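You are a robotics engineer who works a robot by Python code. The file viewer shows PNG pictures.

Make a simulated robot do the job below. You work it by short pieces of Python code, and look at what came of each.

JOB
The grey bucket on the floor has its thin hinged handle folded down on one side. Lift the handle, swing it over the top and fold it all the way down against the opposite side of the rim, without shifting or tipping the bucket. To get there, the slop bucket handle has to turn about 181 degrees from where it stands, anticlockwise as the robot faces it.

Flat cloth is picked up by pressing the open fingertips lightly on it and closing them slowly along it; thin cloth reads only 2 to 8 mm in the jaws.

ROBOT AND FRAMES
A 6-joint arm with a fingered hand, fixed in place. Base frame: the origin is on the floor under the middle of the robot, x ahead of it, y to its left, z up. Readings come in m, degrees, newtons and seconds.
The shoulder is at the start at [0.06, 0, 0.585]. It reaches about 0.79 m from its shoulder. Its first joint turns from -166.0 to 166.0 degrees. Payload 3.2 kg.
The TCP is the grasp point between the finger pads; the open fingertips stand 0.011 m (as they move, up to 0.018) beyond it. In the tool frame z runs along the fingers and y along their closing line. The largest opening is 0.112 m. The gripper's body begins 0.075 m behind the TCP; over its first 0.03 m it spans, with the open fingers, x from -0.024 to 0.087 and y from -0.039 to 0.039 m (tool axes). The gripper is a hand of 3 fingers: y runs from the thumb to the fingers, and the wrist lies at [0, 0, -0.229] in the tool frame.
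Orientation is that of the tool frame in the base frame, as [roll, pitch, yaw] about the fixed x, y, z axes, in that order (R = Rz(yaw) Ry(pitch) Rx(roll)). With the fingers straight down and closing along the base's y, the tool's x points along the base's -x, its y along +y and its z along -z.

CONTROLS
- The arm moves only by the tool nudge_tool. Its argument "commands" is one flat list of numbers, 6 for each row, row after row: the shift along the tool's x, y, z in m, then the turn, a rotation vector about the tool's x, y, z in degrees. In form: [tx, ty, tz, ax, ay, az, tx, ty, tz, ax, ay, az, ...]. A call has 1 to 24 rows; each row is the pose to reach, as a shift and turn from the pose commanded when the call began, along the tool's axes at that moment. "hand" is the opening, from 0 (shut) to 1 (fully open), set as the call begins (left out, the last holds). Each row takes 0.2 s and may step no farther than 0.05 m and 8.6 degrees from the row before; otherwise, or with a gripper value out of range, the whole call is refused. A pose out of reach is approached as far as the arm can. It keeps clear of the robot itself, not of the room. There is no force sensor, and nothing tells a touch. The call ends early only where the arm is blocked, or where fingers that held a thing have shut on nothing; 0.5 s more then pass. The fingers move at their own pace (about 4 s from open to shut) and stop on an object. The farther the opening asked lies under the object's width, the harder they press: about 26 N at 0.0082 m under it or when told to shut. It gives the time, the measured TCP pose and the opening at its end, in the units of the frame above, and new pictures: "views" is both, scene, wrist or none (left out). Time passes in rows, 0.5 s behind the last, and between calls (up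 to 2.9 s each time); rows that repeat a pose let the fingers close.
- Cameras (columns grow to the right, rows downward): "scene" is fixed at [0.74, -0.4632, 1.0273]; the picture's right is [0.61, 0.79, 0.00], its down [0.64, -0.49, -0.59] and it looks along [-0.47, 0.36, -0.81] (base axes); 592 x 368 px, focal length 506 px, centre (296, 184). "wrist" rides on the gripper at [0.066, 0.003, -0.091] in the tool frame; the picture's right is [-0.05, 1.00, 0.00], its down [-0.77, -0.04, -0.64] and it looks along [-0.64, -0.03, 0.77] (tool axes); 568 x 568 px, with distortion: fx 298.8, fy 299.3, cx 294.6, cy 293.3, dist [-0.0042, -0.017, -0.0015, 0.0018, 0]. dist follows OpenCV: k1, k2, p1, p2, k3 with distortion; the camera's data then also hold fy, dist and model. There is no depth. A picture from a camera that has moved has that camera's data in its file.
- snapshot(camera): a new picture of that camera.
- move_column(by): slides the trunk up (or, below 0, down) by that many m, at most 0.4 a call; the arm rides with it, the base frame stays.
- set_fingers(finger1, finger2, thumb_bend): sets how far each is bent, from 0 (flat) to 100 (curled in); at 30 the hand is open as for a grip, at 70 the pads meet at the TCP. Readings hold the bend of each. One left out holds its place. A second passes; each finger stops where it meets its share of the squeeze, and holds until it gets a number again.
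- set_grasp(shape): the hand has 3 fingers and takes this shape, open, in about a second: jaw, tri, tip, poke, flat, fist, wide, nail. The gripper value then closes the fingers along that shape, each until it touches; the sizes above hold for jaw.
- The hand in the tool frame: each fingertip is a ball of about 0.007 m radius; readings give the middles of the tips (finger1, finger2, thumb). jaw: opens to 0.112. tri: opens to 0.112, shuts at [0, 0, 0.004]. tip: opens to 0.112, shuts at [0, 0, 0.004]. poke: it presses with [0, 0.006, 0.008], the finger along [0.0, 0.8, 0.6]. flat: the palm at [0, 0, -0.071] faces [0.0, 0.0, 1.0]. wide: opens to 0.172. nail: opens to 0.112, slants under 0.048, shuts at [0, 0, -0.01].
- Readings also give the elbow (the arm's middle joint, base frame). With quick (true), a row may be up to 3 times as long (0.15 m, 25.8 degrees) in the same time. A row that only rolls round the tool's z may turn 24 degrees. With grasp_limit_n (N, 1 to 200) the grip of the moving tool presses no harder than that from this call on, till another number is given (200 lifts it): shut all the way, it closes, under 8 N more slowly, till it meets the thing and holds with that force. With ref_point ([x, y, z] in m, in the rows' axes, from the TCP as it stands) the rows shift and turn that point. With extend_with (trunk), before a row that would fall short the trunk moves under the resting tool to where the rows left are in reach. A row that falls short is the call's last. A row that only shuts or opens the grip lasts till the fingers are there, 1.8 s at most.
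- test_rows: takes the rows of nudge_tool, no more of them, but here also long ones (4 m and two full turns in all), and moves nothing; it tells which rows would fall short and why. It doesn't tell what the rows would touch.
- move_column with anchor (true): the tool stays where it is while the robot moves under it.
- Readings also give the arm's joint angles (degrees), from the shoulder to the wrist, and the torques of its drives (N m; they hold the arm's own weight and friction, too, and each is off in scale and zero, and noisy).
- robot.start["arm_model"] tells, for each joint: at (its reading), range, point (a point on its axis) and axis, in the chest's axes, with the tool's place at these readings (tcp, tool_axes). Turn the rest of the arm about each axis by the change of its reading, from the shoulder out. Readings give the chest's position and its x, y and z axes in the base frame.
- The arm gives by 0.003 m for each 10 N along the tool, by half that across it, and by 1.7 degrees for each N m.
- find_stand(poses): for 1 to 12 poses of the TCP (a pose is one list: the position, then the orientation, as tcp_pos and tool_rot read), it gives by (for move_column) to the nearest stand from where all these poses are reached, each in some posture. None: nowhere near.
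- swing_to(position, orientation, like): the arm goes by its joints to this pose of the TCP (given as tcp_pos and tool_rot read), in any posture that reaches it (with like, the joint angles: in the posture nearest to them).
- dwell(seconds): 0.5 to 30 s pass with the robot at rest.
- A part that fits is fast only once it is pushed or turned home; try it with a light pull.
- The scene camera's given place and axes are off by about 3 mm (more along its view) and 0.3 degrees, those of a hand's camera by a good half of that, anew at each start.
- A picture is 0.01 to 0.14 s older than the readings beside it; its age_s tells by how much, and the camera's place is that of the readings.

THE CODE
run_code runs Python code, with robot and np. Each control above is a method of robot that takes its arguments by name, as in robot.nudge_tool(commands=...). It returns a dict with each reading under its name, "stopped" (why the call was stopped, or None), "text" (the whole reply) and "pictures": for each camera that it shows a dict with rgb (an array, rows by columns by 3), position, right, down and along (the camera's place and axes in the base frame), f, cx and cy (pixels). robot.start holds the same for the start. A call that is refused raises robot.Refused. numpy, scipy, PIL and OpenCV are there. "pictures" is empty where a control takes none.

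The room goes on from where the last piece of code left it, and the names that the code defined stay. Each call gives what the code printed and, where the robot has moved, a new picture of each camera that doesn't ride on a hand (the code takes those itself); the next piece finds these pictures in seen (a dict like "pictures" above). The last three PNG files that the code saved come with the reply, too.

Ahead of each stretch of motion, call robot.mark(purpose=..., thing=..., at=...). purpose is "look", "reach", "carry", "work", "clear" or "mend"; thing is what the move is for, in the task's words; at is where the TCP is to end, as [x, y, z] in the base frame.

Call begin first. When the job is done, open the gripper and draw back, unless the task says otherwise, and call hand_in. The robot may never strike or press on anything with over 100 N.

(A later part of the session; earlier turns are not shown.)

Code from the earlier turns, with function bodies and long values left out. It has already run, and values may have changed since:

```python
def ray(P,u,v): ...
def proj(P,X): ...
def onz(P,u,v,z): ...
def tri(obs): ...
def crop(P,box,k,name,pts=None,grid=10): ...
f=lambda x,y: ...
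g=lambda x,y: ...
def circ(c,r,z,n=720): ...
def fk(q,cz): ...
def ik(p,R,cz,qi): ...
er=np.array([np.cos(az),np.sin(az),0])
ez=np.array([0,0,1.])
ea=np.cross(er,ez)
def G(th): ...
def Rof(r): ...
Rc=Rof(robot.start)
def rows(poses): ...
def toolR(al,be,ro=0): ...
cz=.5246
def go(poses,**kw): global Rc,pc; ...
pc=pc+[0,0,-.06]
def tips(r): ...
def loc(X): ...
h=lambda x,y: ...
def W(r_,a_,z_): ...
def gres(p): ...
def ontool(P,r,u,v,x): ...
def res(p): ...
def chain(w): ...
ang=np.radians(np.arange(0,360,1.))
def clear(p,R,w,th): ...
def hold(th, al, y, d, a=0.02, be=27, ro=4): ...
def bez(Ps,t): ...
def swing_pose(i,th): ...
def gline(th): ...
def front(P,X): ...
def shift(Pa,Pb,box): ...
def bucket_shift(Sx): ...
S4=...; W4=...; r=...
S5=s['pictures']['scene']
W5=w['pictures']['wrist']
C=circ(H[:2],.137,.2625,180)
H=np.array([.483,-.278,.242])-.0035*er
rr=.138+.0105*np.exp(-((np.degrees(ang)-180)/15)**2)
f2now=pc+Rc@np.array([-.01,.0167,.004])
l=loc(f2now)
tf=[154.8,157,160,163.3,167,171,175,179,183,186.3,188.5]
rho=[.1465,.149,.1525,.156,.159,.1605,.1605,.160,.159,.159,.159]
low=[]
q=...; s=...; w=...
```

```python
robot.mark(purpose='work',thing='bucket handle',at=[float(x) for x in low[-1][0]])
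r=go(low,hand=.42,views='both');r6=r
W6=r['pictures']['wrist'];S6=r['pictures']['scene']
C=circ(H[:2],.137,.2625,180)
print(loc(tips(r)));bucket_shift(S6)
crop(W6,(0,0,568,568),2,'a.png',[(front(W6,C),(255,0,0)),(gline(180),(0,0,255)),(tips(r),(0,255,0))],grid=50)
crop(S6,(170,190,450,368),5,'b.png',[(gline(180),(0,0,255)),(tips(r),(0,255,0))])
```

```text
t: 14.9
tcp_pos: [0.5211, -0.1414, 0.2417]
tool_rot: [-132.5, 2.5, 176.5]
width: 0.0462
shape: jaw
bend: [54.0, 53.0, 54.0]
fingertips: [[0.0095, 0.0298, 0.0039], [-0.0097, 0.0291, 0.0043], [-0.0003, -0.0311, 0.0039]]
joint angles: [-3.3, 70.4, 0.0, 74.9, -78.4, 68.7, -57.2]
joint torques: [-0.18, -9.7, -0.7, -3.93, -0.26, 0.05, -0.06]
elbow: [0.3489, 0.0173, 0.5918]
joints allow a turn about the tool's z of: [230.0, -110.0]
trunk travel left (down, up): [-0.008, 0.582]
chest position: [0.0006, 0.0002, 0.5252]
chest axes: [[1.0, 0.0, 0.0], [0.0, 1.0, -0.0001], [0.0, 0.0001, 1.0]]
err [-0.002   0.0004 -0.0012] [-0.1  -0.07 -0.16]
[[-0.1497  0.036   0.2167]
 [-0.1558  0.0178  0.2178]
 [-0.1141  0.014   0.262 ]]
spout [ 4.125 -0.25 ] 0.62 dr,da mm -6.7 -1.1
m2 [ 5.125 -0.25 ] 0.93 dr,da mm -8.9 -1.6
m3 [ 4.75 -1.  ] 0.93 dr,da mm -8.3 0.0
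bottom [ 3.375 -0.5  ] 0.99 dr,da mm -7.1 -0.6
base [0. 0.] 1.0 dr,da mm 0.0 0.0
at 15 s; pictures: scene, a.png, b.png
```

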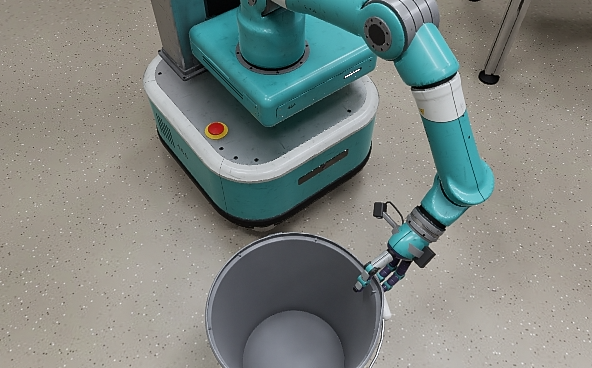

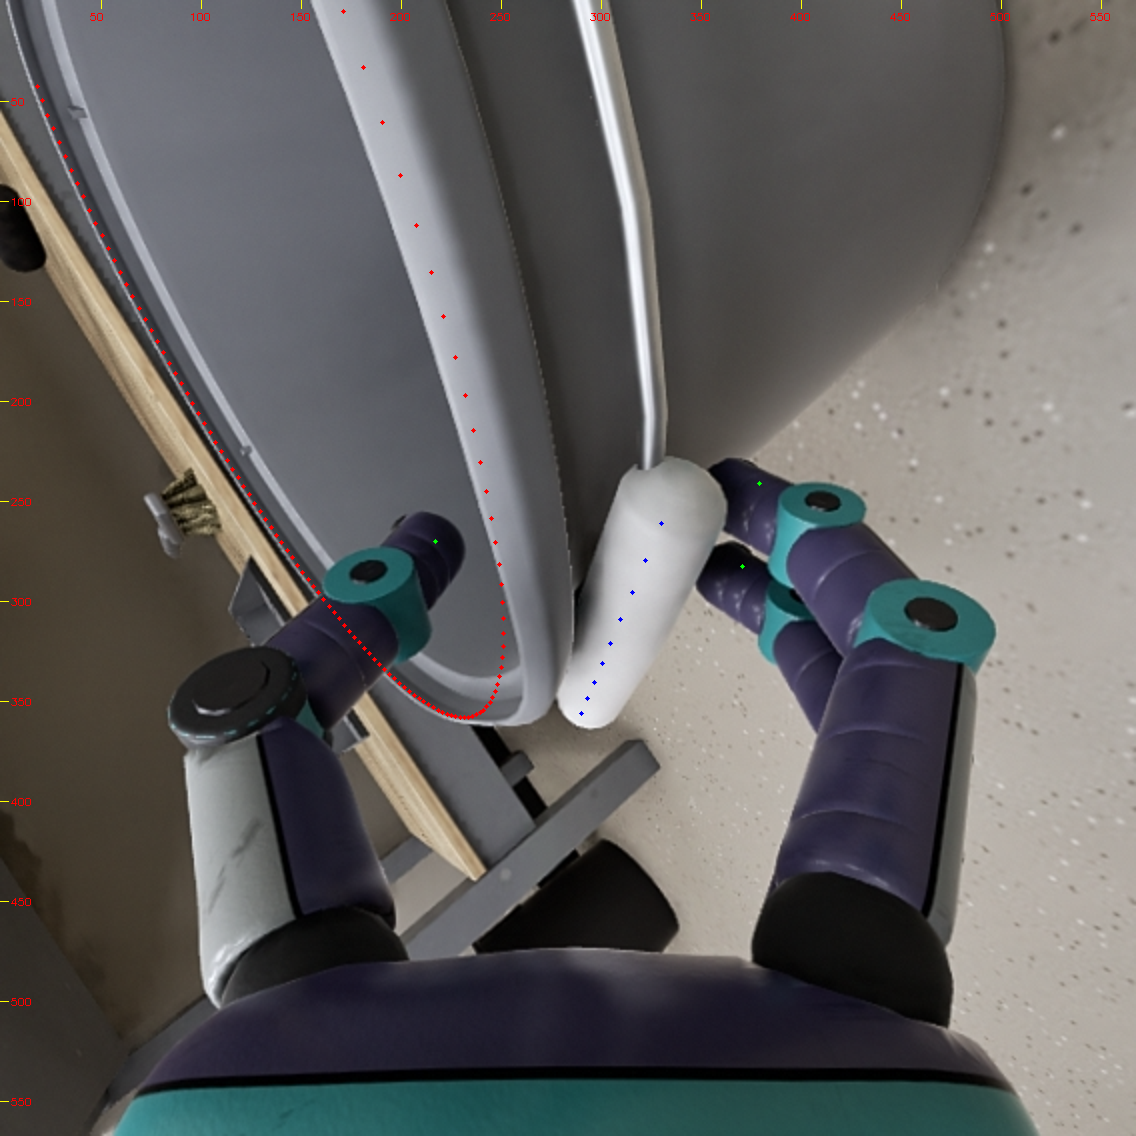

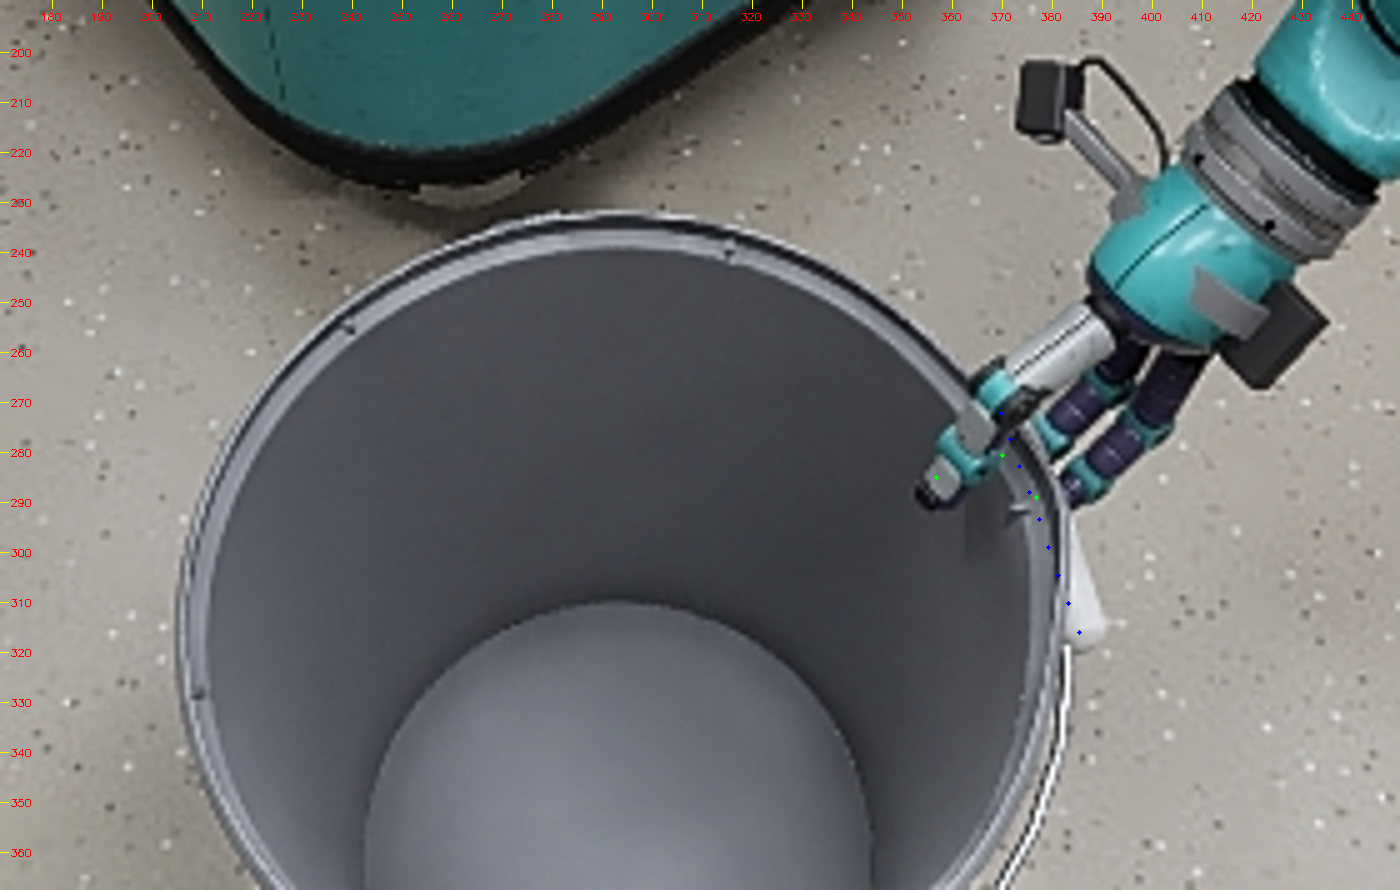

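```python
pend=pc-.075*er+.15*ez
out=[(bez([pc,pc-.06*er+.028*ez,pend],t),toolR(-45+15*t*t,17-5*t*t,-13+8*t*t)) for t in (.04,.11,.2,.32,.46,.6,.73,.85,.94,1)]
ok=True
for i,(p,R) in enumerate(out):
    c=clear(p,R,.047,181.5);print(loc(p),c);ok&=min(min(v) for v in c.values())>1.5
t=robot.test_rows(commands=rows(out))['text'];print(t,ok)
if ok and t.startswith('every row'):
    robot.mark(purpose='clear',thing='bucket handle',at=[float(x) for x in pend])
    r=go(out,hand=1,views='both');r7=r
    W7=r['pictures']['wrist'];S7=r['pictures']['scene']
    bucket_shift(S7);print('grip end',shift(S6,S7,(378,305,396,325)))
    crop(W7,(0,0,568,568),2,'a.png',[(gline(180),(0,0,255))],grid=50)
    crop(S7,(170,190,450,368),5,'b.png',[(gline(180),(0,0,255))])
```

```text
[-0.1417  0.02    0.2453] {'f1': (3.2, 17.3), 'f2': (6.6, 17.7), 'th': (23.6, 14.7)}
[-0.1497  0.02    0.2502] {'f1': (4.2, 23.9), 'f2': (9.7, 24.5), 'th': (22.7, 12.5)}
[-0.1592  0.02    0.2579] {'f1': (9.8, 28.8), 'f2': (16.6, 29.6), 'th': (26.1, 10.7)}
[-0.1708  0.02    0.2705] {'f1': (22.1, 36.0), 'f2': (29.1, 37.7), 'th': (37.0, 20.2)}
[-0.1827  0.02    0.2886] {'f1': (40.6, 47.9), 'f2': (47.1, 49.9), 'th': (55.4, 39.2)}
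[-0.1928  0.02    0.3104] {'f1': (62.6, 62.5), 'f2': (68.4, 65.0), 'th': (77.5, 61.7)}
[-0.2006  0.02    0.3339] {'f1': (85.9, 81.2), 'f2': (91.1, 83.7), 'th': (100.7, 84.9)}
[-0.2065  0.02    0.3584] {'f1': (110.0, 102.3), 'f2': (114.8, 104.8), 'th': (124.3, 108.4)}
[-0.2101  0.02    0.3786] {'f1': (129.9, 120.4), 'f2': (134.3, 122.9), 'th': (143.3, 127.4)}
[-0.212   0.02    0.3929] {'f1': (144.0, 133.6), 'f2': (148.2, 136.0), 'th': (156.7, 140.7)}
every row is in reach
fingertips at the last pose, as now bent (base frame): [[0.553, -0.049, 0.373], [0.572, -0.054, 0.376], [0.546, -0.101, 0.406]] True
t: 17.4
tcp_pos: [0.5528, -0.0755, 0.3955]
tool_rot: [-148.9, 8.0, 166.0]
width: 0.1113
shape: jaw
bend: [30.0, 30.0, 31.0]
fingertips: [[0.0098, 0.0634, 0.0046], [-0.0096, 0.0627, 0.0057], [0.0002, -0.0644, 0.0033]]
joint angles: [-5.3, 51.3, 0.0, 67.1, -57.8, 82.2, -77.2]
joint torques: [-0.08, -9.64, -0.6, -5.77, -0.27, 0.02, -0.08]
elbow: [0.313, 0.0205, 0.6853]
joints allow a turn about the tool's z of: [250.0, -90.0]
trunk travel left (down, up): [-0.008, 0.582]
chest position: [0.0006, 0.0002, 0.5252]
chest axes: [[1.0, 0.0, 0.0], [0.0, 1.0, -0.0001], [0.0, 0.0001, 1.0]]
err [-0.0014 -0.0019  0.0026] [ 0.09 -0.22  0.11]
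spout [ 4.25  -0.375] 0.96 dr,da mm -7.0 -1.0
m2 [ 4.875 -0.375] 0.93 dr,da mm -8.5 -1.2
m3 [ 4.75 -1.  ] 0.93 dr,da mm -8.3 0.0
bottom [ 3.5 -0.5] 0.99 dr,da mm -7.3 -0.6
base [0. 0.] 1.0 dr,da mm 0.0 0.0
grip end (array([0., 0.]), 0.99)
at 17 s; pictures: scene, a.png, b.png
```

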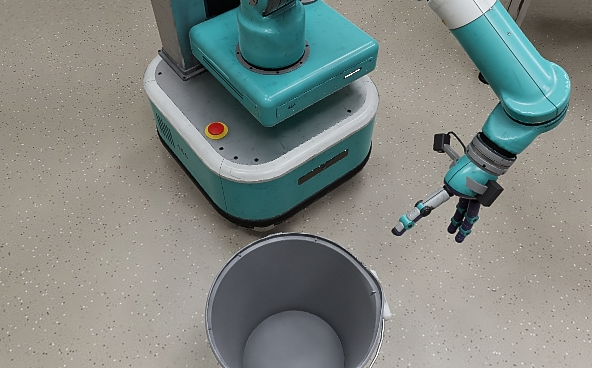

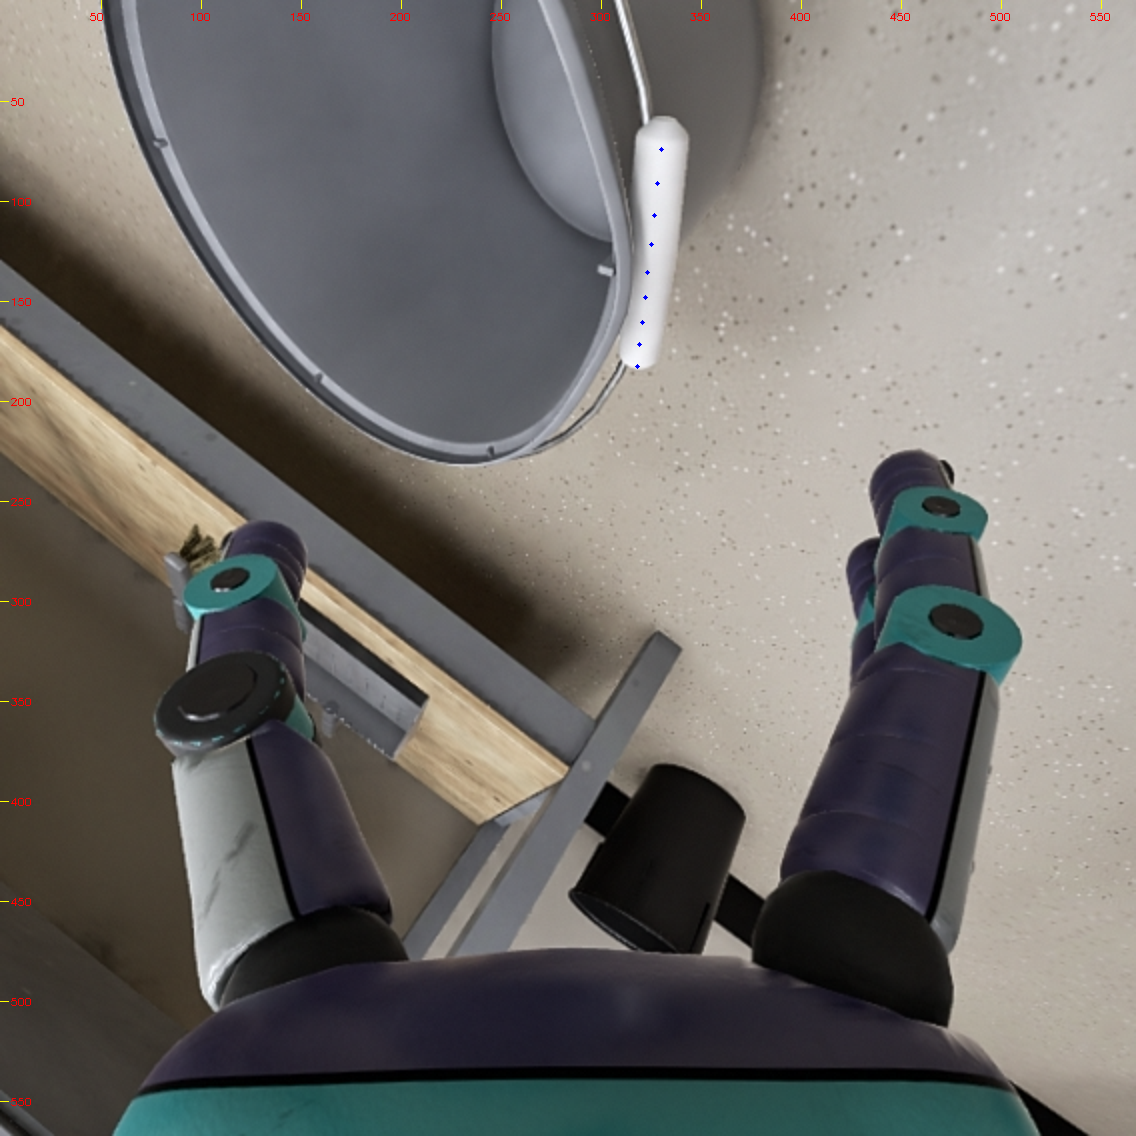

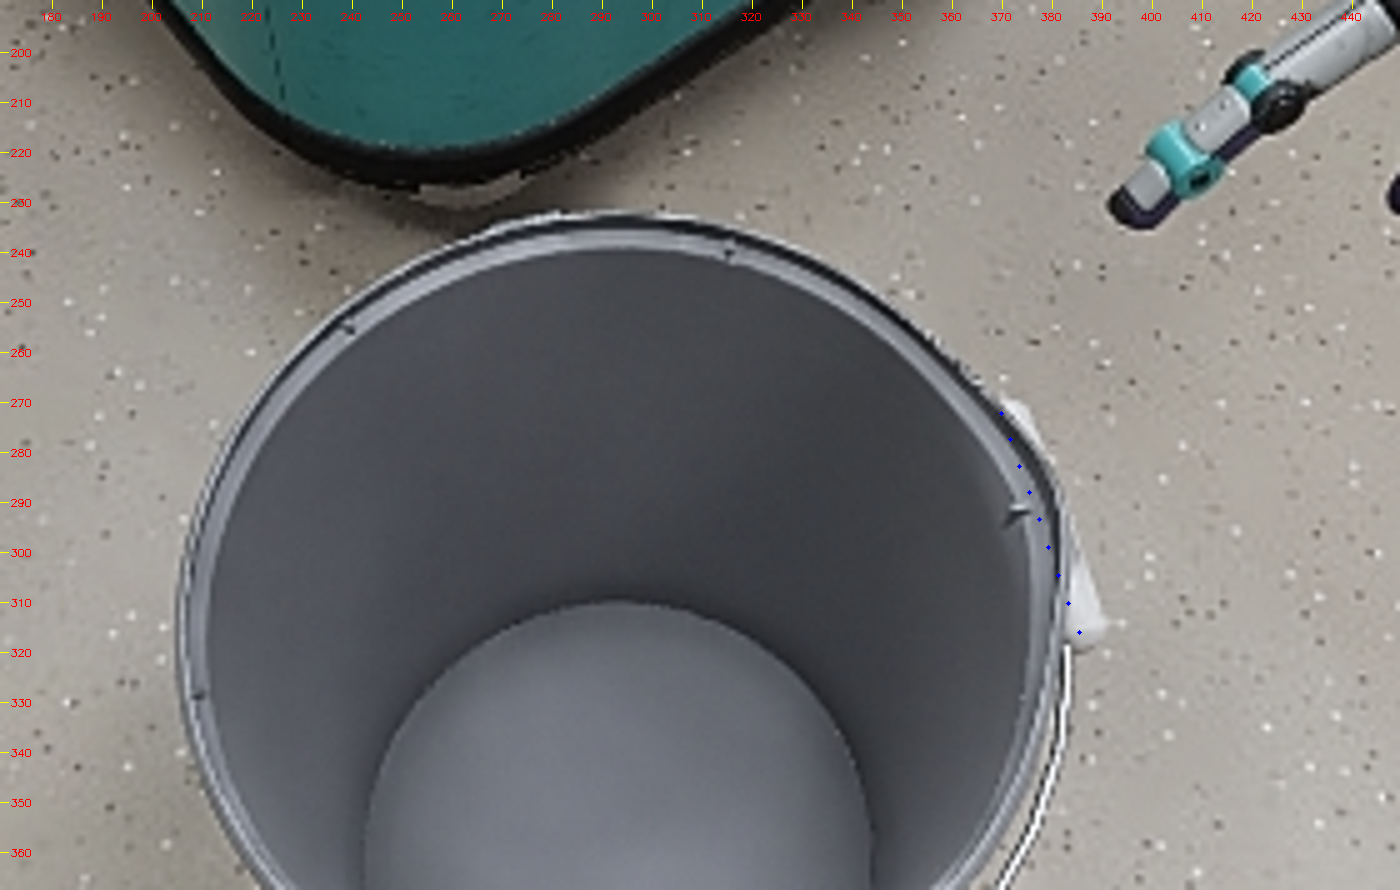

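```python
for o in ([(W6,337,249),(W7,331,66)],[(W6,294,351),(W7,319.5,177)],[(S7,386.5,316),(W7,319.5,177),(W6,294,351)]):
    X,e=tri(o);l=loc(X);print(l,e,'angle',round(np.degrees(np.arctan2(l[2]-.242,l[0]))%360,1))
print('start angle',np.degrees(np.arctan2(np.array([.2355,.2395])-.242,.146)).round(1))
```

```text
[-0.1469  0.0442  0.2403] [array([-0.7, -0.4]), array([0.4, 0. ])] angle 180.7
[-0.1475 -0.0355  0.2403] [array([-0.2, -0.1]), array([0.1, 0. ])] angle 180.7
[-0.1479 -0.038   0.239 ] [array([-1.6, -0.5]), array([1. , 2.2]), array([1.4, 1. ])] angle 181.2
start angle [-2.5 -1. ]
at 17 s; pictures: none, as the robot has not moved
```

Request:
hand_in()

```text
Handed in.
```

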